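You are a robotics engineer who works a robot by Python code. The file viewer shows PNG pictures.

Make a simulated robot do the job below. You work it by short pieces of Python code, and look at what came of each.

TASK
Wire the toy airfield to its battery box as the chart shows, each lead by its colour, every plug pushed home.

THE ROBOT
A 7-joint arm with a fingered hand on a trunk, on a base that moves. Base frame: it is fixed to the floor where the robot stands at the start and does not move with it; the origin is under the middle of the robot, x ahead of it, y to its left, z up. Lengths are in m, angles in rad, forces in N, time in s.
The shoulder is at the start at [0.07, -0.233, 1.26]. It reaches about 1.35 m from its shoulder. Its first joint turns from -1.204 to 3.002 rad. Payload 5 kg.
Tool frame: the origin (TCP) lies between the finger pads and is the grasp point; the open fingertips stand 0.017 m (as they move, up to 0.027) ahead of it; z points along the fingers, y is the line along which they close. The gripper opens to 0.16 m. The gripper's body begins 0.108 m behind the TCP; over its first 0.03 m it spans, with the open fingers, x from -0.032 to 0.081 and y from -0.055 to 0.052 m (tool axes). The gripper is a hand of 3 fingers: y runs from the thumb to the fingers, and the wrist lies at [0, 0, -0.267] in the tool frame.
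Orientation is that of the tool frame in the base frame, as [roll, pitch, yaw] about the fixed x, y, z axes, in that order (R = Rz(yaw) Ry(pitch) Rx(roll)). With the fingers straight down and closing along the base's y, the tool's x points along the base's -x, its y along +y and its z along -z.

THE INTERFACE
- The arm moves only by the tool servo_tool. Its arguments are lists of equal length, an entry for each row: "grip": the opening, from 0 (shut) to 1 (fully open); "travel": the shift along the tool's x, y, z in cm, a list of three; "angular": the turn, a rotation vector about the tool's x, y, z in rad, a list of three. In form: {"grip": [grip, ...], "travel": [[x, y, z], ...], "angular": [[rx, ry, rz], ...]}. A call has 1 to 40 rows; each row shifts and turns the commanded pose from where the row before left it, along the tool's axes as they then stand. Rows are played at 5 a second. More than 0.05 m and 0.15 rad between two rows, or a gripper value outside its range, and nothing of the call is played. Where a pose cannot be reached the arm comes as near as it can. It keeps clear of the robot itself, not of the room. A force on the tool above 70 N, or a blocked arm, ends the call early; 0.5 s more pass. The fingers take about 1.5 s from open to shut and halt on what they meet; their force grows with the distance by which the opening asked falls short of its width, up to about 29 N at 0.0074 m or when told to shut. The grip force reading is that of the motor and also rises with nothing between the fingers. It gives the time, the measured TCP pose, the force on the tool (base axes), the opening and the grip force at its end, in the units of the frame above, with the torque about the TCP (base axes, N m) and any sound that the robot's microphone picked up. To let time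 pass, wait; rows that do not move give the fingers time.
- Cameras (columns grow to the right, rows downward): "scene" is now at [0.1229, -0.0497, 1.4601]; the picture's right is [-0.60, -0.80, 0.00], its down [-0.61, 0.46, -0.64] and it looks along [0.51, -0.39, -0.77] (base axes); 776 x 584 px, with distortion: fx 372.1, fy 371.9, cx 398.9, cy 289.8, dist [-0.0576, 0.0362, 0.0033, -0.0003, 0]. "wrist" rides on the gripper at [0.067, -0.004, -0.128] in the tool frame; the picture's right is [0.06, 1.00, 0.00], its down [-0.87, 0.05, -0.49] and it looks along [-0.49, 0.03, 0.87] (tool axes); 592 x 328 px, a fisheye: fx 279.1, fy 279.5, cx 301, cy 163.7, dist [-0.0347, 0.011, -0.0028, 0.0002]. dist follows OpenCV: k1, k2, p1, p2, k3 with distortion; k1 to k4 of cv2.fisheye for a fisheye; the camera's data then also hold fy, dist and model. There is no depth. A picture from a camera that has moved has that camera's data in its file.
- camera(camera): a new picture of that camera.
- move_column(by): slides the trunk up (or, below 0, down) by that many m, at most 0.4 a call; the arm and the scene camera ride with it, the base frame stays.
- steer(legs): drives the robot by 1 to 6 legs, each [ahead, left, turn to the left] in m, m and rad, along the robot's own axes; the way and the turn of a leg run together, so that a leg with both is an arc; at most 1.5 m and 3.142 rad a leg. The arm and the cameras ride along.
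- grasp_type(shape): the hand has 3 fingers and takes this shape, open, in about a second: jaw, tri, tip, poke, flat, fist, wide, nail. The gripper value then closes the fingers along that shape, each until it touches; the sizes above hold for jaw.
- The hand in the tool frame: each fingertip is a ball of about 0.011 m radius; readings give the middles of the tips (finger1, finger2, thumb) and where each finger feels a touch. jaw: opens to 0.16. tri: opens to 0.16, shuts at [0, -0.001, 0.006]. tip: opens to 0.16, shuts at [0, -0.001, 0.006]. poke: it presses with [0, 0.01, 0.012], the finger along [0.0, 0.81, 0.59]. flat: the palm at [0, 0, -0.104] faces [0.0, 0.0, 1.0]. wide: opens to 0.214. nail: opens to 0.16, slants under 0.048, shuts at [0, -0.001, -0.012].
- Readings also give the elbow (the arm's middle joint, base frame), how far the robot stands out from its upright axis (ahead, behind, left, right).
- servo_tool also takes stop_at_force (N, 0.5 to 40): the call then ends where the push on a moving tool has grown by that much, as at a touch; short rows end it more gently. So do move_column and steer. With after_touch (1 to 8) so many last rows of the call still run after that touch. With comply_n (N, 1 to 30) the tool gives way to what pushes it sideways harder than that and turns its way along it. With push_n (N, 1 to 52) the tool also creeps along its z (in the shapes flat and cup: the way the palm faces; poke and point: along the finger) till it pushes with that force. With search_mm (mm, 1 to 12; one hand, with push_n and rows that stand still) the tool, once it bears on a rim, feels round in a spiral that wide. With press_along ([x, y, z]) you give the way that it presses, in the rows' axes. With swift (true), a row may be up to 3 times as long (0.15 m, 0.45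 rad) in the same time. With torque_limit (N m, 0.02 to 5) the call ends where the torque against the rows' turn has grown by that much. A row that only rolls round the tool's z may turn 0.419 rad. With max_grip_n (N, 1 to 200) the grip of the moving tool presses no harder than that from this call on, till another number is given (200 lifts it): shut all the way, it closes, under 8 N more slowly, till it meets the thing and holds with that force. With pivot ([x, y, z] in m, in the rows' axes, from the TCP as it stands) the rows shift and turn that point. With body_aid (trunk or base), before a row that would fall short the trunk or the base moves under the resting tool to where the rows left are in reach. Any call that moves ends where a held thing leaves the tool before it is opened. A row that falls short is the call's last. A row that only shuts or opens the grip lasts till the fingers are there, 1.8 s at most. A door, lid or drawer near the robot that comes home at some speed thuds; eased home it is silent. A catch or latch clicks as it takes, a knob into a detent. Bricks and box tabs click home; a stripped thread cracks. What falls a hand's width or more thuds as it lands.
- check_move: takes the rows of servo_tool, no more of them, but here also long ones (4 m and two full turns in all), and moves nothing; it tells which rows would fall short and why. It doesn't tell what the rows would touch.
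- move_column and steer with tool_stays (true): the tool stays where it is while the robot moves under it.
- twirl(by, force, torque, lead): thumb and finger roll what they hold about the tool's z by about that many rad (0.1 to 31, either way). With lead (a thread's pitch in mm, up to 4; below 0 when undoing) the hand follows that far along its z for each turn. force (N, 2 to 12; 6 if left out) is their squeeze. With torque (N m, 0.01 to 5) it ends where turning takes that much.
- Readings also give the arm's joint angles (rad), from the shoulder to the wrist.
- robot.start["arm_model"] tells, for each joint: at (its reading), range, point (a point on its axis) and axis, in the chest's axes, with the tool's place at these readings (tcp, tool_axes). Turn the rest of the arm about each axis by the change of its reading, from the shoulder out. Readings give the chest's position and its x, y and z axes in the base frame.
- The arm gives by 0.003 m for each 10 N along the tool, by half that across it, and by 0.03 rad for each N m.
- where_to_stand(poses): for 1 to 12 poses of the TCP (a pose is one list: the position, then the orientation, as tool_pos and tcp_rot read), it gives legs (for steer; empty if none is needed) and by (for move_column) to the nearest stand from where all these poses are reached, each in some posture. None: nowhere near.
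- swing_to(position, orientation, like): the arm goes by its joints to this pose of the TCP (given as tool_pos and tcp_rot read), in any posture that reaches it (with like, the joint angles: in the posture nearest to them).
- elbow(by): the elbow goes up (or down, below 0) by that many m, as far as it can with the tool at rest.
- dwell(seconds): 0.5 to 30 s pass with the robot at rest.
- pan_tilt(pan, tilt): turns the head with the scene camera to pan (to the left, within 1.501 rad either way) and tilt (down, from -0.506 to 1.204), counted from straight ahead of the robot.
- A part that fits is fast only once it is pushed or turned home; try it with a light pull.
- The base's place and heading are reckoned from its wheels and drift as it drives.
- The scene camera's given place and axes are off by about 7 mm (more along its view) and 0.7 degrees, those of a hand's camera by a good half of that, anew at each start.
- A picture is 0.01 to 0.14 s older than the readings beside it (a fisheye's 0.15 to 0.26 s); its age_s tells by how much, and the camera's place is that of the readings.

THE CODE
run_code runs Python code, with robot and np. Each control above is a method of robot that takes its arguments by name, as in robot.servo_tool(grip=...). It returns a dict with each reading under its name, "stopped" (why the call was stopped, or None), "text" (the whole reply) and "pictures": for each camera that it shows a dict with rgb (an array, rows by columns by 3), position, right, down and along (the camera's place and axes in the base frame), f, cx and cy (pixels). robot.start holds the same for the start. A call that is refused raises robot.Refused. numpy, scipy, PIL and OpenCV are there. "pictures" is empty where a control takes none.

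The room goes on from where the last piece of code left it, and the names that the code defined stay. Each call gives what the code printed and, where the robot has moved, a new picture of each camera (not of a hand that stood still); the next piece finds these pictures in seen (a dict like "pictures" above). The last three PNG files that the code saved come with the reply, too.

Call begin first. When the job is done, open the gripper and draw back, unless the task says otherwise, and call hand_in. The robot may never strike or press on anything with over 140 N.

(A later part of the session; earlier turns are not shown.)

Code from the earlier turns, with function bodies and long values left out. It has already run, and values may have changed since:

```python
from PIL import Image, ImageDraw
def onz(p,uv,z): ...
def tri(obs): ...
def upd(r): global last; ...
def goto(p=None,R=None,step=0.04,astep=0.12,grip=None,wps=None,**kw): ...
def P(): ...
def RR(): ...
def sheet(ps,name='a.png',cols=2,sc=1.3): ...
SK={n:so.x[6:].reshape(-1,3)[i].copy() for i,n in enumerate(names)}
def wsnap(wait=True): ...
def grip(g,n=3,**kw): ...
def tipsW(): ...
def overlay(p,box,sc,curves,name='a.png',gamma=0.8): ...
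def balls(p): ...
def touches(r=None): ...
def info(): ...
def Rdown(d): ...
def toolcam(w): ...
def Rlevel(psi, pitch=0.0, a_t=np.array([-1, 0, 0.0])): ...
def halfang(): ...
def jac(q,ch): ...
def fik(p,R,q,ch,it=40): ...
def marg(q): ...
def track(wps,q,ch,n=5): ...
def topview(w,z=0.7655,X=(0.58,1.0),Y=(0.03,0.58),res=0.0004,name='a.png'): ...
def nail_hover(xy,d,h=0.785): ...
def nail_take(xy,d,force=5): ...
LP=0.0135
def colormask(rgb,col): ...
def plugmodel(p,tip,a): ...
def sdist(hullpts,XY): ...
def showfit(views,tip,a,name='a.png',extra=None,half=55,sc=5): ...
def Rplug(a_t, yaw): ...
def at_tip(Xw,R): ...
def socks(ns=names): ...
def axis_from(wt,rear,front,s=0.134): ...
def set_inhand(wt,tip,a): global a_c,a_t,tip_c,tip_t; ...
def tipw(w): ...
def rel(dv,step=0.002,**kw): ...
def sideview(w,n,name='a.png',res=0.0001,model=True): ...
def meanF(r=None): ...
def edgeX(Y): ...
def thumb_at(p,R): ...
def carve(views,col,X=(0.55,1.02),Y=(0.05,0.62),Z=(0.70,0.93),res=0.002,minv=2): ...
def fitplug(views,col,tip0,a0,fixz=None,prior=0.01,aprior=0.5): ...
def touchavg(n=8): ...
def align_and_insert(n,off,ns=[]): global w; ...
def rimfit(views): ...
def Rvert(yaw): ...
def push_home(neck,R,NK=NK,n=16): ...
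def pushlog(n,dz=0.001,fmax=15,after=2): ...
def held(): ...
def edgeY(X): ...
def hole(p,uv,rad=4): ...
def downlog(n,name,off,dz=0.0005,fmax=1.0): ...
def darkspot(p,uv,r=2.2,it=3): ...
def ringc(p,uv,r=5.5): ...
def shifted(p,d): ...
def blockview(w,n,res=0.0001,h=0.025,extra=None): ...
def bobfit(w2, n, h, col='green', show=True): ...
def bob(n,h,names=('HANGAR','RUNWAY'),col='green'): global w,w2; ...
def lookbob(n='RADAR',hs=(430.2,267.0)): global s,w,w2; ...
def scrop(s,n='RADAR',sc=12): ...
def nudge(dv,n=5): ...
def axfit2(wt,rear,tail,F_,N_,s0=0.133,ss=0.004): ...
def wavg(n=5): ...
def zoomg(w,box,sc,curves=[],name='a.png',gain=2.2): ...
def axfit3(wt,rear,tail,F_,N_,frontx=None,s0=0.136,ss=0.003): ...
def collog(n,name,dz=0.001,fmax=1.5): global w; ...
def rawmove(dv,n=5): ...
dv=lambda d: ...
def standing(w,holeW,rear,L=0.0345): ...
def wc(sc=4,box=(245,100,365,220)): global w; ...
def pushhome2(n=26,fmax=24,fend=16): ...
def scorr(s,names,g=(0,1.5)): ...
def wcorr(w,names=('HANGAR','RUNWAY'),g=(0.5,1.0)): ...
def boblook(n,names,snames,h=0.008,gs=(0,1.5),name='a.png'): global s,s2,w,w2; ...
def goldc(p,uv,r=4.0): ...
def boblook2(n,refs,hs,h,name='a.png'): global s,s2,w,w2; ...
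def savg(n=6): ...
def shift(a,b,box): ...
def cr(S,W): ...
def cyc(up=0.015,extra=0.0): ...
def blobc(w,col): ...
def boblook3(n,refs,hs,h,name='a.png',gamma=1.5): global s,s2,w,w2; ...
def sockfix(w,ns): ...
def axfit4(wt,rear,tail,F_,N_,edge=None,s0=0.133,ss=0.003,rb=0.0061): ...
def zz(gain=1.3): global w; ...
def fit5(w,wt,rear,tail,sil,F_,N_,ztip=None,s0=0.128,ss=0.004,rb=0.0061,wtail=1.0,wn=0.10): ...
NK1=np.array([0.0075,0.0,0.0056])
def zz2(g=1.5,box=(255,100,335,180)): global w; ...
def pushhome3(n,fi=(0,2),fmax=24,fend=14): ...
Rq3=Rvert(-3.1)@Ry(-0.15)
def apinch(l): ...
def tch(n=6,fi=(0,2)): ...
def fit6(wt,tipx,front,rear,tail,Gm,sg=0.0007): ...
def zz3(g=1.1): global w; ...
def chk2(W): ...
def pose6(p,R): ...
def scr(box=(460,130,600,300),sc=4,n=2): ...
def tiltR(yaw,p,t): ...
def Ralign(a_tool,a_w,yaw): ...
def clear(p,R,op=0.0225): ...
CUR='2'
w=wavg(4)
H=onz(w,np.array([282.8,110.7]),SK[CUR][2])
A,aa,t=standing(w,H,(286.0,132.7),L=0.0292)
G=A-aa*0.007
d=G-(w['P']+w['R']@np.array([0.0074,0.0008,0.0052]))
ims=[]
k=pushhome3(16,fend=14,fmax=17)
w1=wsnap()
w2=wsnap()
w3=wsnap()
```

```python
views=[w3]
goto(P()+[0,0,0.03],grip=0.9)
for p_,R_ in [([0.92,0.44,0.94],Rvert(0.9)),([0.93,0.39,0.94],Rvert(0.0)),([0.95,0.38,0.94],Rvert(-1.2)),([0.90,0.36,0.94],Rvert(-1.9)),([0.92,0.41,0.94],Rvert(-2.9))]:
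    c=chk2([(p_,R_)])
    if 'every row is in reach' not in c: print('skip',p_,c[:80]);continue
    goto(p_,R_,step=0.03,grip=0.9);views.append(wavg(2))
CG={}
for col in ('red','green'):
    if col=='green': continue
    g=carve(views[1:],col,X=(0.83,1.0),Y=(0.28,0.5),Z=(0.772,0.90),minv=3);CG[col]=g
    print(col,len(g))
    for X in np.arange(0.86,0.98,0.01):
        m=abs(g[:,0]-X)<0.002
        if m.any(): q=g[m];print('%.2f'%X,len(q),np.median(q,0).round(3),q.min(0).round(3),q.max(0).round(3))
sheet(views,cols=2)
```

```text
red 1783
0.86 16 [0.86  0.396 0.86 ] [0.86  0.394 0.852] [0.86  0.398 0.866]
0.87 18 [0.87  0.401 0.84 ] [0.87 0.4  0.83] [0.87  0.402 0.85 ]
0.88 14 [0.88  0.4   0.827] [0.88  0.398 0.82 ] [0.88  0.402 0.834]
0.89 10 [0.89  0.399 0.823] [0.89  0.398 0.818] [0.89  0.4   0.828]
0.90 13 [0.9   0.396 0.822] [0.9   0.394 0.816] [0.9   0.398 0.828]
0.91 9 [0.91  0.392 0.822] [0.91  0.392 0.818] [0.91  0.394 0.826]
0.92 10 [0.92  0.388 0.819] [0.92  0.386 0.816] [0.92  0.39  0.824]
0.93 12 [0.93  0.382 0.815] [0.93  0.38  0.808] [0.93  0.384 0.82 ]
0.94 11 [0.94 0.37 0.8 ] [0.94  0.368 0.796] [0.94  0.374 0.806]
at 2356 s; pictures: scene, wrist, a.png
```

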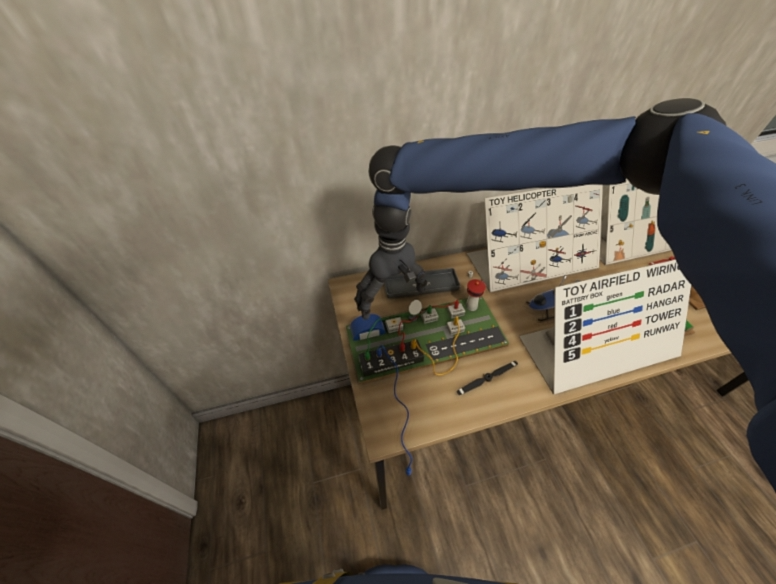

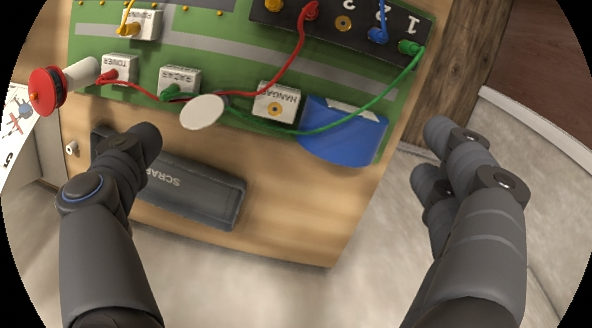

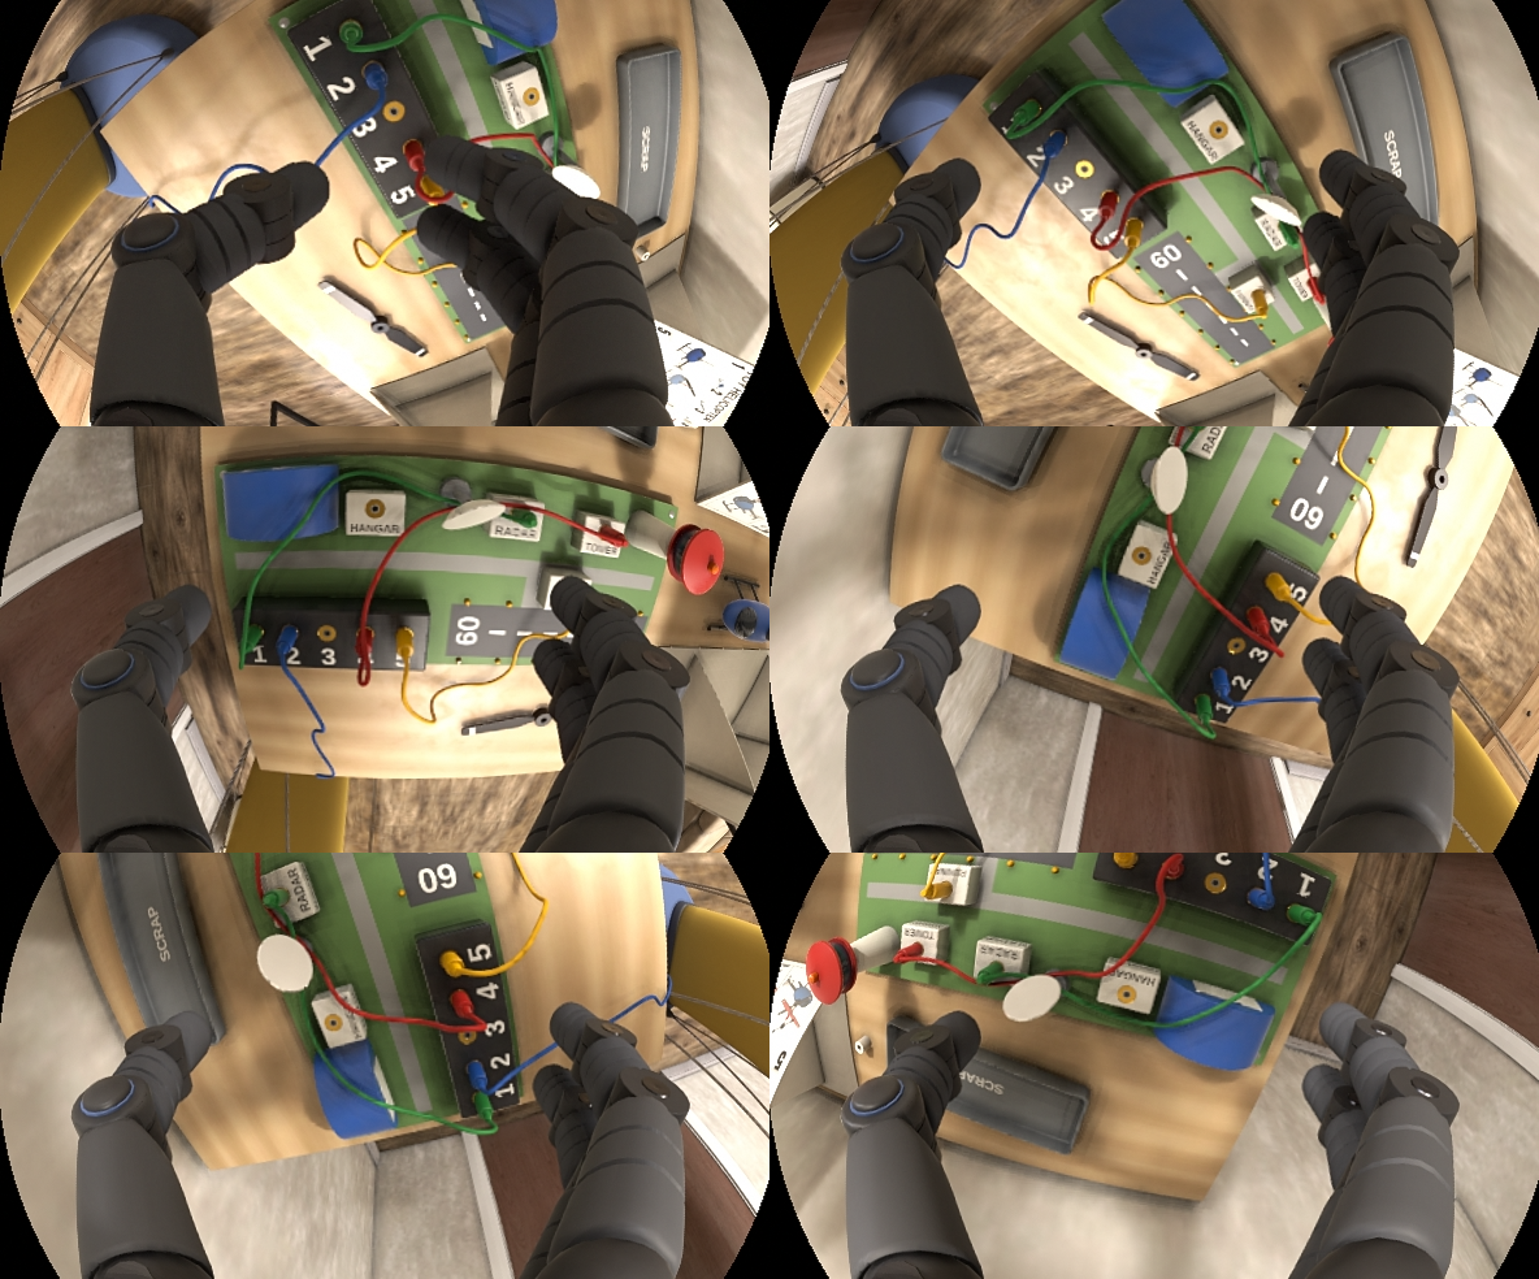

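```python
W=[([0.80,0.43,0.97],Rvert(-3.0)),([0.60,0.45,0.90],Rq3),([0.545,0.45,0.85],Rq3)];print(chk2(W))
goto(wps=W,grip=0.8)
vs=[]
for p_ in [[0.53,0.40,0.775],[0.53,0.51,0.775]]:
    print(chk2([(p_,Rq3)]))
    goto([p_[0],p_[1],0.82],Rq3,step=0.03);goto(p_,Rq3,step=0.02,stop_at_force=4);upd(robot.dwell(seconds=1));vs.append(wavg(3))
sheet(vs,name='b.png')
c0=tri([(v,blobc(v,'blue')) for v in vs]);print(c0,[blobc(v,'blue') for v in vs])
tp,aa=fitplug(vs,'blue',c0[0]+[0,0,-(LP+0.012)],[0,0,-1.]);print(tp,aa)
showfit(vs,tp,aa,half=40,sc=6)
G=tp-aa*(LP+0.018);print(G)
for l in (0.3,0.4):
    for yw in (-3.1,-2.95):
        R_=Rplug(apinch(l),yw);p_=G-R_@NK1
        print(l,yw,clear(p_,R_),clear(p_,R_,0.012),R_[:,2].round(2))
```

```text
every row is in reach
every row is in reach
every row is in reach
(array([0.5754, 0.4554, 0.6903]), [array([-0.,  0.]), array([ 0., -0.])]) [array([352., 144.]), array([223., 131.])]
[0.5771 0.4557 0.6568] [ 0.035   0.0075 -0.9994]
[0.576  0.4555 0.6883]
0.3 -3.1 [0.0042 0.0157] [0.0041 0.0157] [ 0.2   0.23 -0.95]
0.3 -2.95 [0.0105 0.0053] [0.0095 0.0053] [ 0.17  0.25 -0.95]
0.4 -3.1 [0.0073 0.0188] [0.0073 0.0188] [ 0.28  0.28 -0.92]
0.4 -2.95 [0.0131 0.0085] [0.0119 0.0085] [ 0.23  0.32 -0.92]
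at 2370 s; pictures: scene, wrist, b.png, a.png
```

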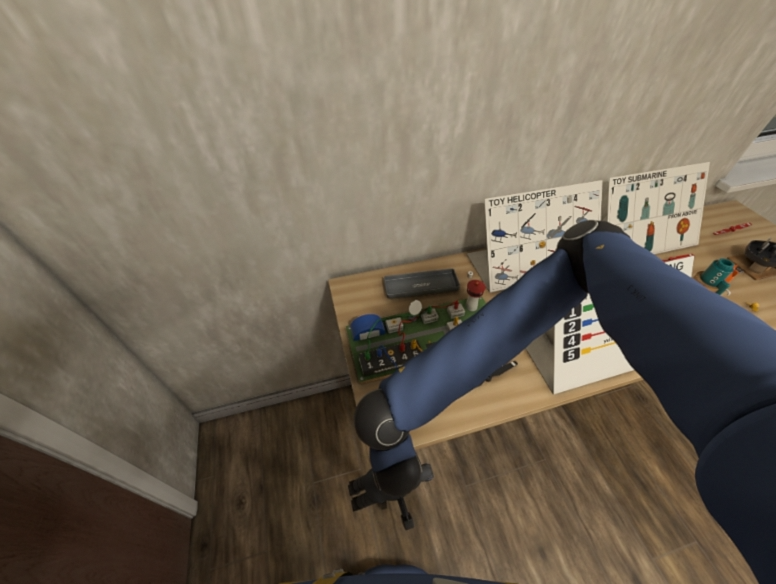

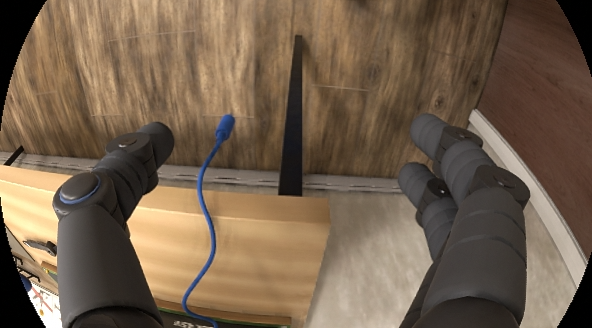

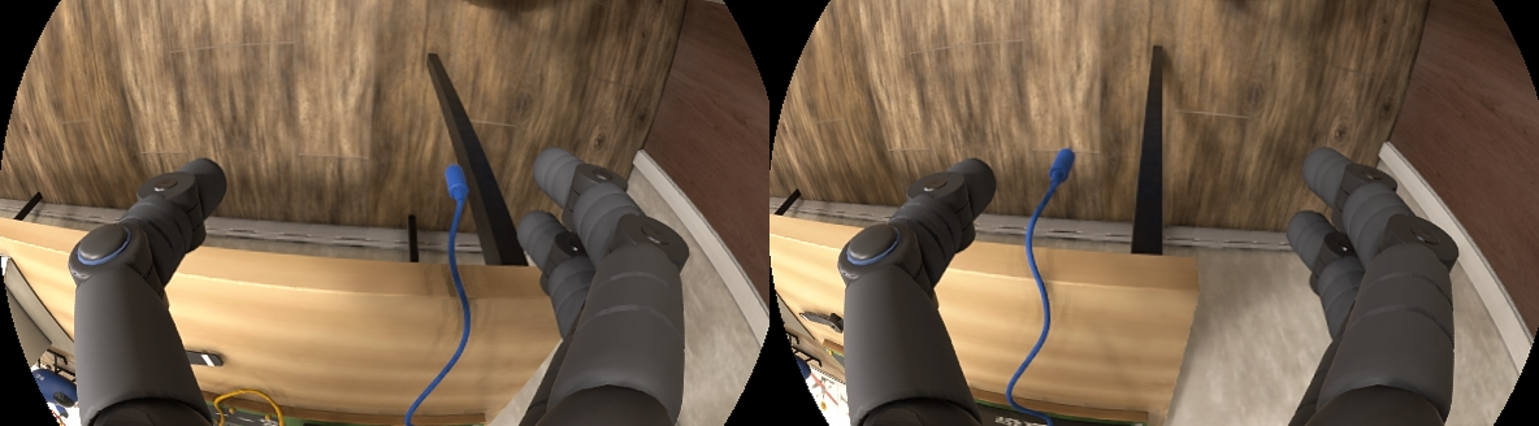

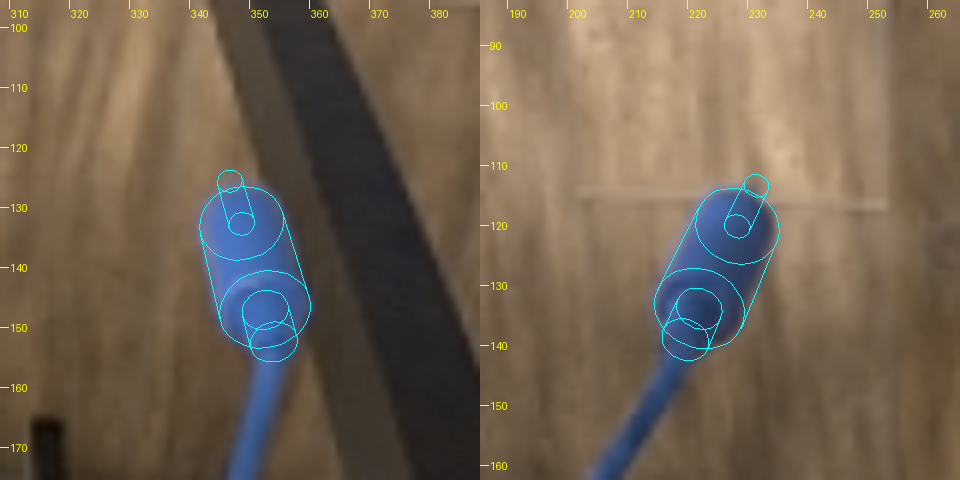

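```python
ap=apinch(0.33);Rg=Rplug(ap,-3.0);pg=G-Rg@NK1;print(ap,pg,clear(pg,Rg,0.028))
W=[([0.525,0.46,0.76],Rg),(pg+[-0.045,0,0.01],Rg),(pg,Rg)];print(chk2(W))
goto(*W[0],step=0.03,grip=0.3)
goto(*W[1],step=0.015,grip=0.25,stop_at_force=3);upd(robot.dwell(seconds=0.8));w3=wavg(3)
tp,aa=fitplug(vs+[w3],'blue',tp,aa);print(tp,aa)
G=tp-aa*(LP+0.018);pg=G-Rg@NK1
grip(0.22)
goto(pg,Rg,step=0.006,stop_at_force=2.5);upd(robot.dwell(seconds=1));info()
w4=wavg(3)
tp4,aa4=fitplug([w4,w3],'blue',tp,aa);print(tp4,aa4)
G4=tp4-aa4*(LP+0.018);Gt=w4['R'].T@(G4-w4['P']);print('G tool',Gt,'a tool',w4['R'].T@aa4)
zoomg(w4,(235,85,345,185),8,plugmodel(w4,tp4,aa4)+balls(w4),'a.png',1.3)
```

```text
[ 0.2439 -0.2259  0.9431] [0.5821 0.455  0.6954] [0.0097 0.0097]
every row is in reach
[0.5775 0.4557 0.6568] [ 0.047   0.0088 -0.9989]
t 2381.2 p [0.5823 0.4548 0.6945] F [ 0.2 -0.  -0.6] op 0.034 gf 0.0 tips [[0.0149, 0.0284, 0.0064], [-0.0144, 0.0277, 0.0064], [0.0, -0.0298, 0.0046]] touch None h [-0.0688 -0.0618 -0.0765] {}
[0.5767 0.457  0.6557] [ 0.0215  0.016  -0.9996]
G tool [0.0075 0.0011 0.006 ] a tool [ 0.2225 -0.2123  0.9516]
at 2382 s; pictures: scene, wrist, a.png
```

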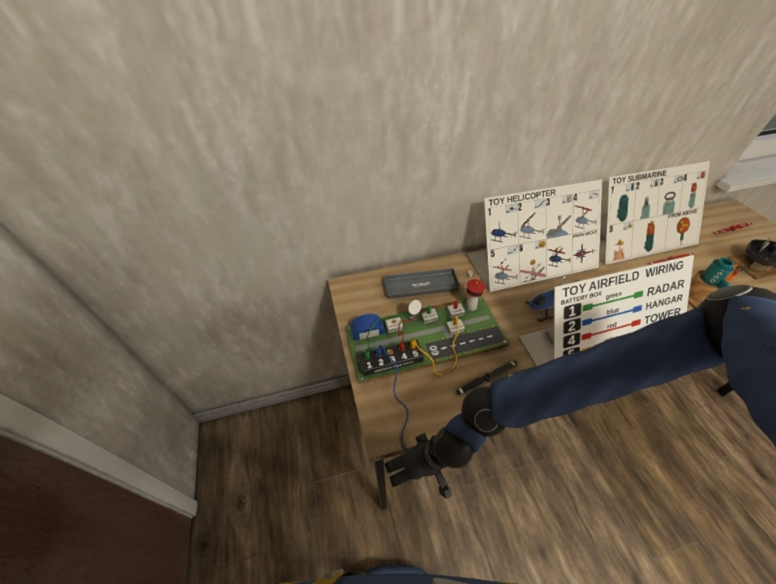

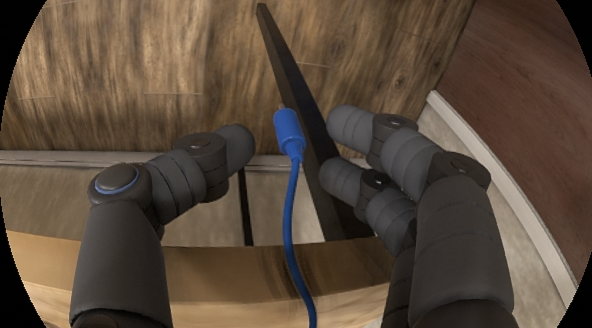

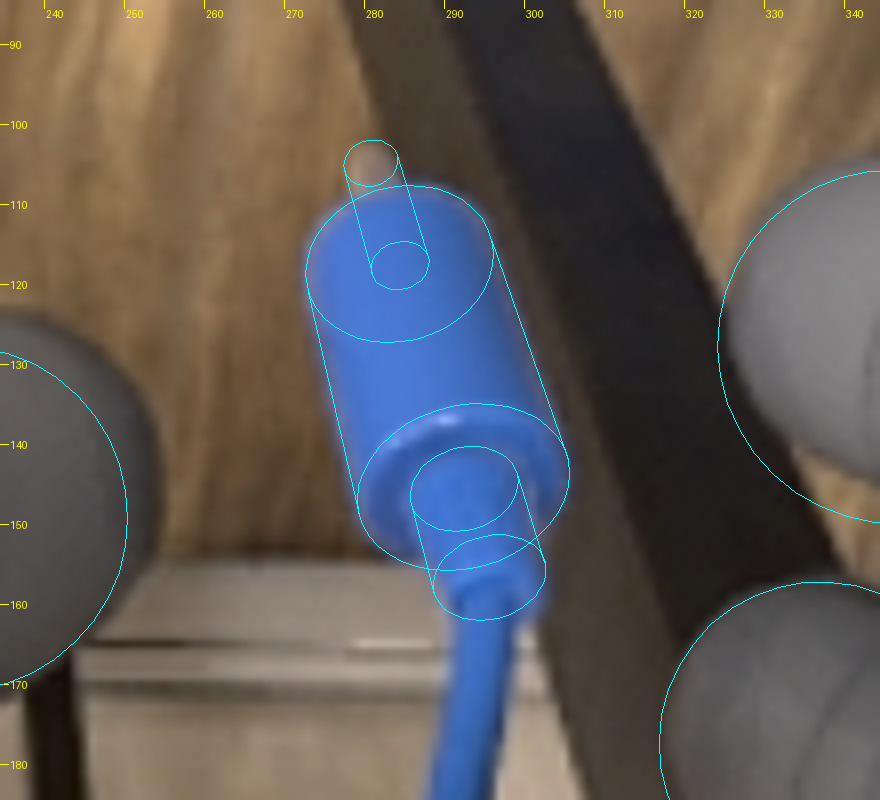

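```python
rawmove(RR()@np.array([-0.0007,0.0003,0.0]))
ims=[]
box=(250,85,335,180)
grip(0.1,n=4,max_grip_n=3);zz2(1.4,box)
grip(0.0,n=8,max_grip_n=3);info();zz2(1.4,box)
grip(0.0,n=5,max_grip_n=9);info();zz2(1.4,box)
Image.fromarray(np.hstack(ims)).save('a.png')
```

```text
[0.582  0.4556 0.6948] [-0.1 -0.2 -0.5] 0.0 None
t 2387.1 p [0.5821 0.4557 0.6949] F [-0.1 -0.3 -1.2] op 0.0004 gf 3.2 tips [[0.0153, 0.0135, 0.0066], [-0.0147, 0.0093, 0.0054], [0.0003, -0.0126, 0.0048]] touch [[0.0122, 0.0065, 0.0056], None, [0.006, -0.0052, 0.0057]] h [-0.0721 -0.0645 -0.0725] {}
t 2388.7 p [0.5821 0.4557 0.6949] F [-0.4  0.1  0. ] op 0.0 gf 9.5 tips [[0.0153, 0.0135, 0.0066], [-0.0151, 0.0049, 0.0035], [0.0009, -0.0115, 0.0053]] touch [[0.0124, 0.0076, 0.0067], None, [0.0054, -0.0031, 0.0056]] h [-0.0721 -0.0636 -0.0729] {}
at 2389 s; pictures: scene, wrist, a.png
```

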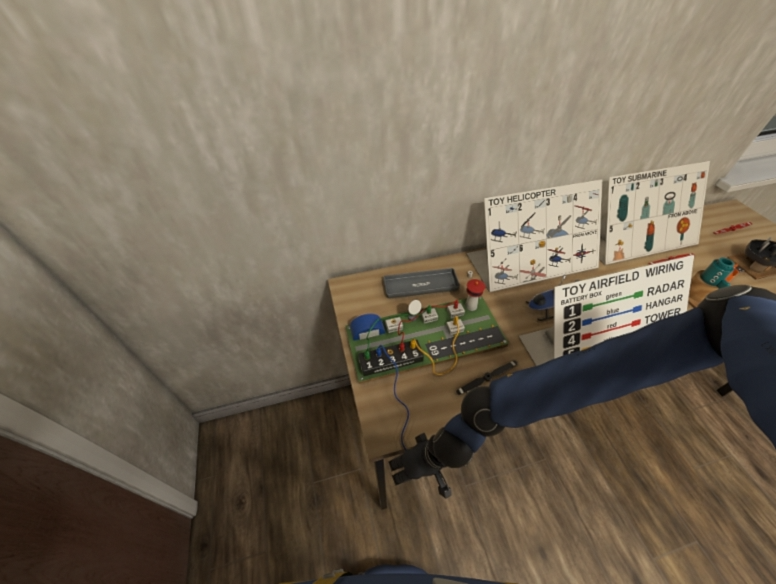

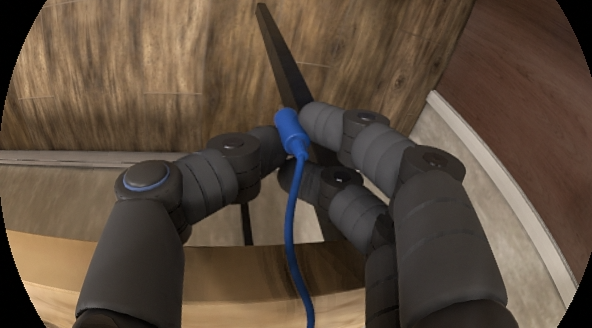

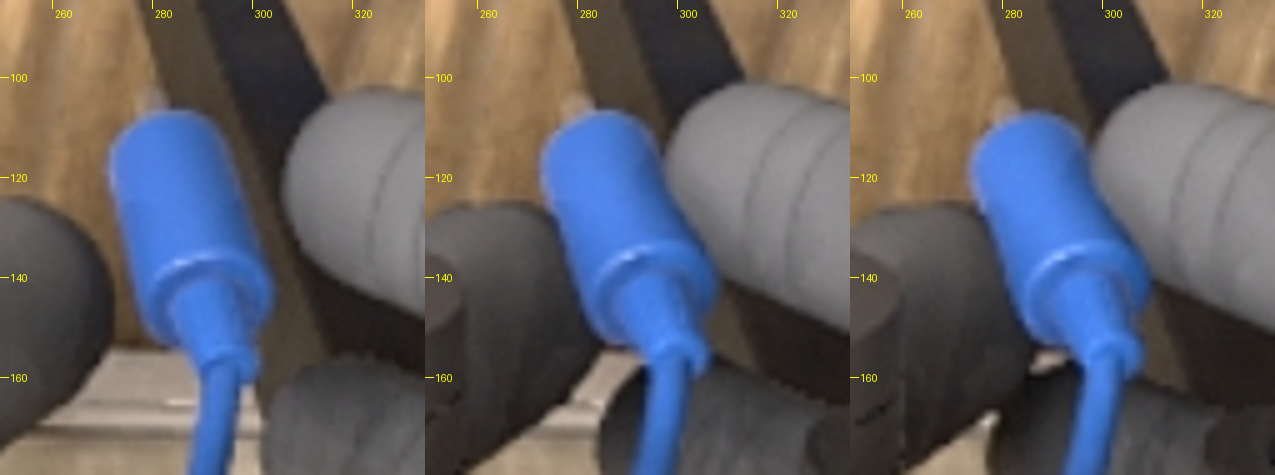

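```python
CUR='HANGAR';YW=-2.1
goto(P()+[-0.022,0,0.02],step=0.006,stop_at_force=2.5);print(meanF())
W=[([0.562,0.455,0.82],Rplug(ap,-2.95)),([0.66,0.46,0.95],Rplug(ap,-2.7)),([0.79,0.44,1.03],Rplug(ap,-2.4)),([0.92,0.41,1.02],Rplug(ap,YW)),([0.95,0.403,0.92],Rplug(ap,YW))]
c=chk2(W+[([0.95,0.403,0.81],Rplug(ap,YW))]);print(c)
vs=[];ss_=[]
if 'every' in c:
    for i,(p_,R_) in enumerate(W):
        r=goto(p_,R_,step=0.012,astep=0.08,stop_at_force=3.0);print(P(),meanF(),r.get('touch'))
        if i>0: vs.append(wsnap());scr((320,240,480,420),3,1)
        if r['stopped']: break
    sheet(vs);Image.fromarray(np.hstack(ss_)).save('b.png')
```

```text
[ 1.2  0.8 -0.6]
every row is in reach
[0.5625 0.4541 0.8207] [ 0.4  0.3 -0.8] [[0.0123, 0.0072, 0.0058], None, [0.0057, -0.0037, 0.005]]
[0.6597 0.4605 0.9494] [-0.4 -0.1 -0.3] [[0.0122, 0.0075, 0.0056], None, [0.0056, -0.0035, 0.0065]]
[0.7901 0.4398 1.0304] [ 0.1 -0.9  0.1] [[0.0121, 0.0075, 0.0056], None, [0.0058, -0.0038, 0.0062]]
[0.9203 0.4094 1.0195] [-0.8 -0.   0.9] [[0.0116, 0.0075, 0.0065], None, [0.0059, -0.004, 0.0058]]
[0.9485 0.4035 0.919 ] [0.2 0.4 0.1] [[0.0128, 0.0067, 0.0062], None, [0.0061, -0.0044, 0.006]]
at 2422 s; pictures: scene, wrist, a.png, b.png
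```

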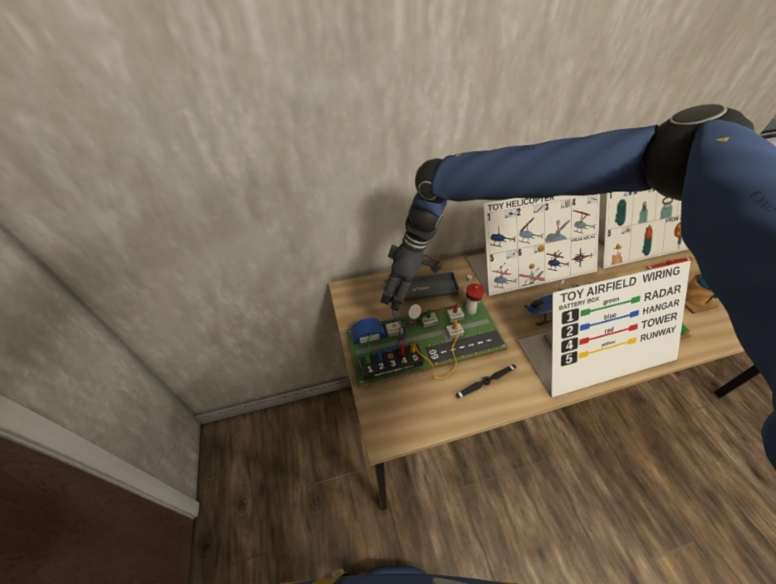

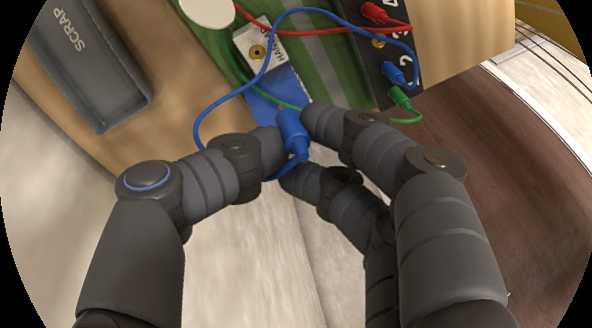

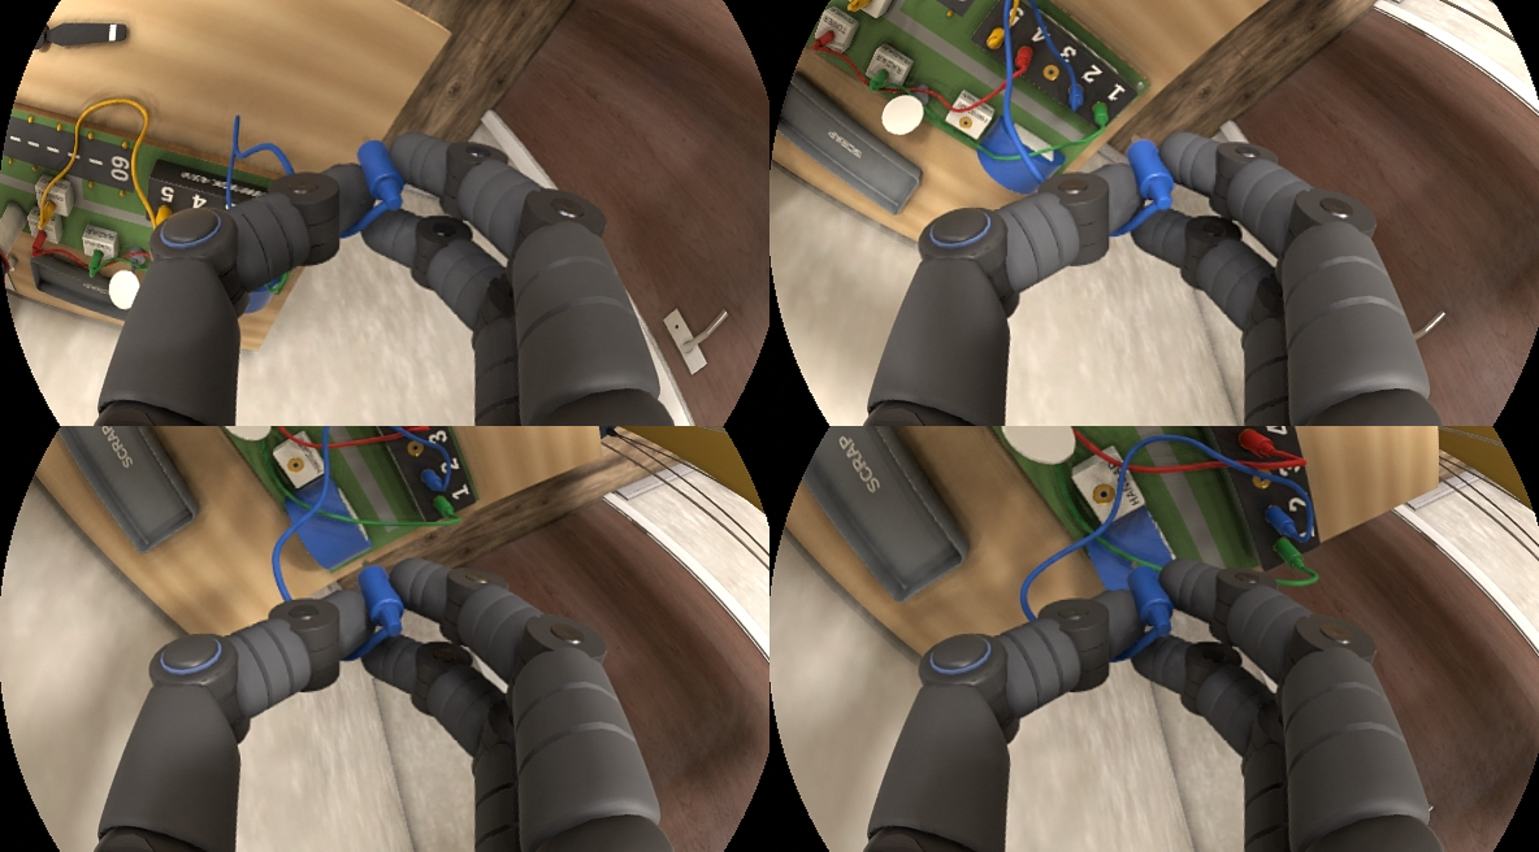

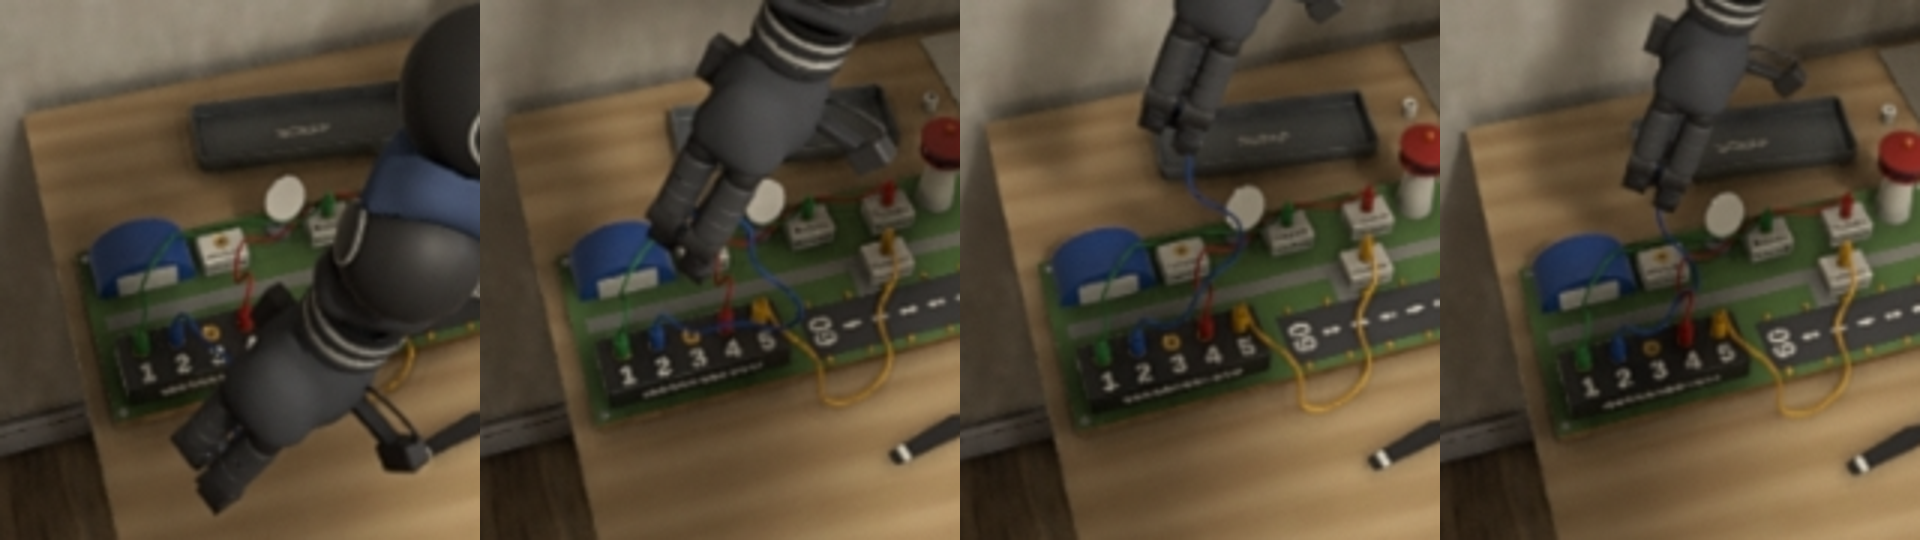

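```python
W=[([0.95,0.39,0.95],Rplug(ap,-1.4)),([0.95,0.385,0.95],Rplug(ap,-0.7)),([0.95,0.385,0.93],Rplug(ap,-0.1))]
c=chk2(W);print(c)
vs=[];ss_=[]
if 'every' in c:
    for i,(p_,R_) in enumerate(W):
        r=goto(p_,R_,step=0.012,astep=0.07,stop_at_force=3.0);upd(robot.dwell(seconds=0.5));print(P(),meanF(),r.get('touch'))
        vs.append(wsnap());scr((320,250,480,400),4,2)
        if r['stopped']: break
    sheet(vs);Image.fromarray(np.hstack(ss_)).save('b.png')
```

```text
every row is in reach
[0.9523 0.3915 0.9508] [0.2 0.1 0.1] [[0.0124, 0.007, 0.0063], None, [0.0062, -0.0039, 0.0064]]
[0.9505 0.3844 0.9505] [ 0.4  0.3 -0.3] [[0.0122, 0.0069, 0.0059], None, [0.0057, -0.0045, 0.0055]]
[0.9478 0.3839 0.9317] [0.1 0.1 0. ] [[0.0119, 0.0073, 0.0058], None, [0.0064, -0.0041, 0.0043]]
at 2432 s; pictures: scene, wrist, a.png, b.png
```

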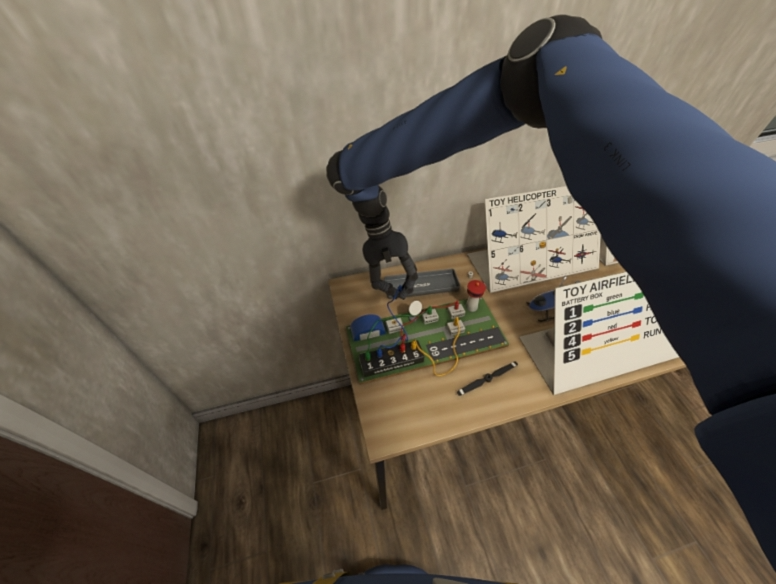

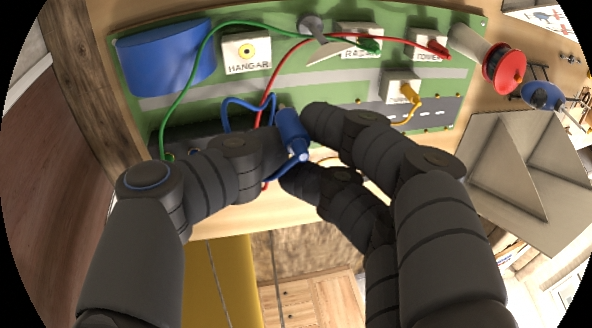

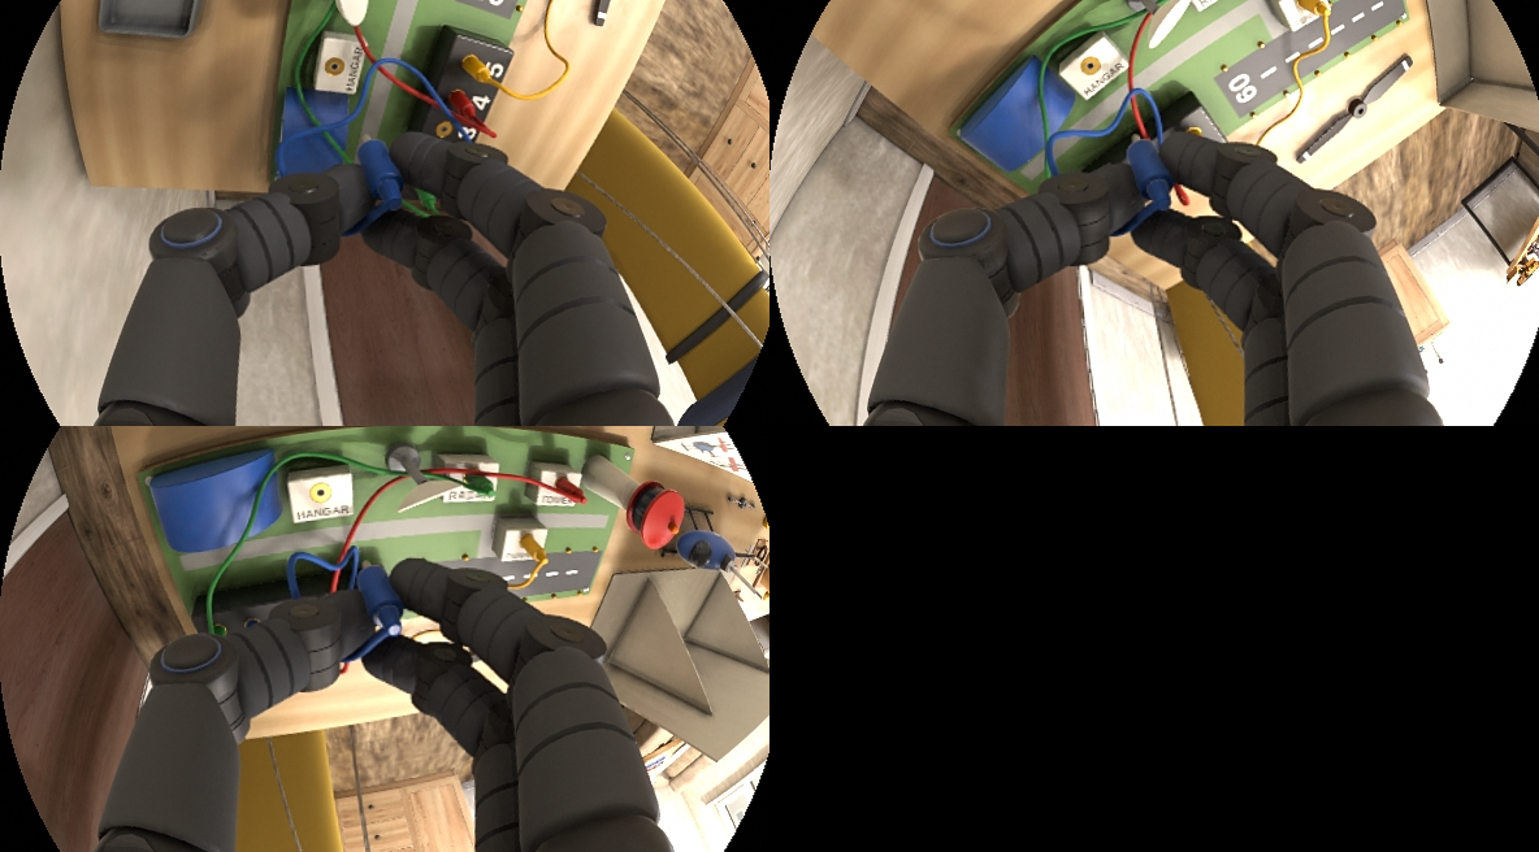

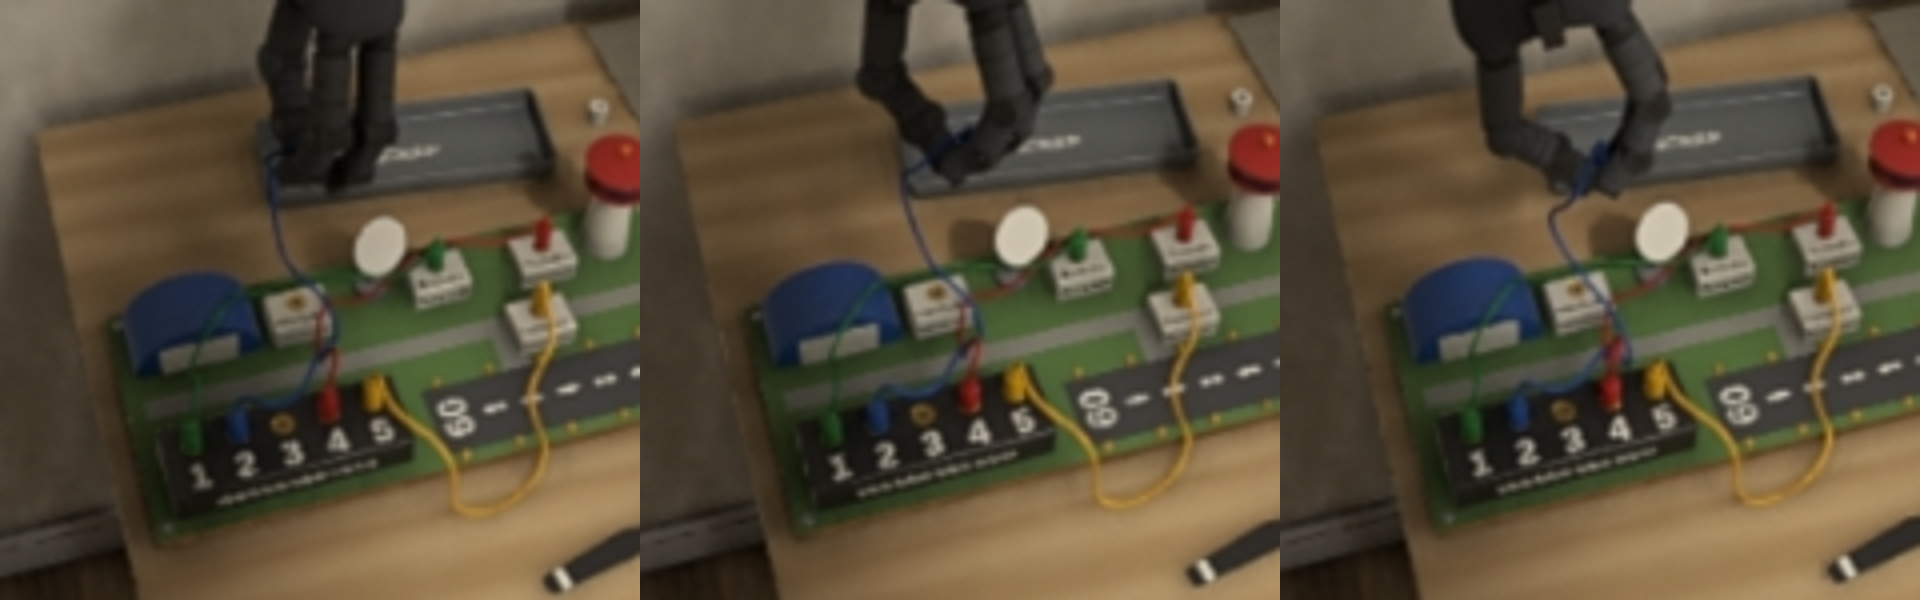

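```python
YW=1.15
W=[([0.948,0.39,0.93],Rplug(ap,0.55)),([0.947,0.395,0.92],Rplug(ap,YW)),([0.947,0.395,0.862],Rplug(ap,YW))]
c=chk2(W+[([0.947,0.395,0.81],Rplug(ap,YW))]);print(c)
vs=[];ss_=[]
if 'every' in c:
    for i,(p_,R_) in enumerate(W):
        r=goto(p_,R_,step=0.01,astep=0.07,stop_at_force=3.0);print(P(),meanF(),r.get('touch'))
        if i>0: vs.append(wsnap());scr((320,250,480,400),4,2)
        if r['stopped']: break
    sheet(vs);Image.fromarray(np.hstack(ss_)).save('b.png')
    T_,Fp_=tch(4);print(T_,Fp_);Gm=T_.mean(0)
    w=wavg(5);wt=toolcam(w)
    zoomg(wt,(255,65,335,170),9,[],'c.png',1.6)
```

```text
every row is in reach
[0.9473 0.3903 0.9278] [ 0.  -0.5 -0.3] [[0.0116, 0.0066, 0.0058], None, [0.0066, -0.004, 0.0053]]
[0.9472 0.3945 0.9206] [-0.3 -0.1 -0.7] [[0.0123, 0.0072, 0.006], None, [0.0064, -0.0039, 0.0048]]
[0.9481 0.3951 0.8619] [-0.3  0.4  0.6] [[0.0115, 0.0073, 0.0065], None, [0.0069, -0.0037, 0.0057]]
[[ 0.0121  0.0073  0.0062]
 [ 0.0058 -0.0039  0.0048]] [[ 0.0151  0.0139  0.0069]
 [-0.0005 -0.0106  0.0049]]
at 2444 s; pictures: scene, wrist, a.png, b.png, c.png
```

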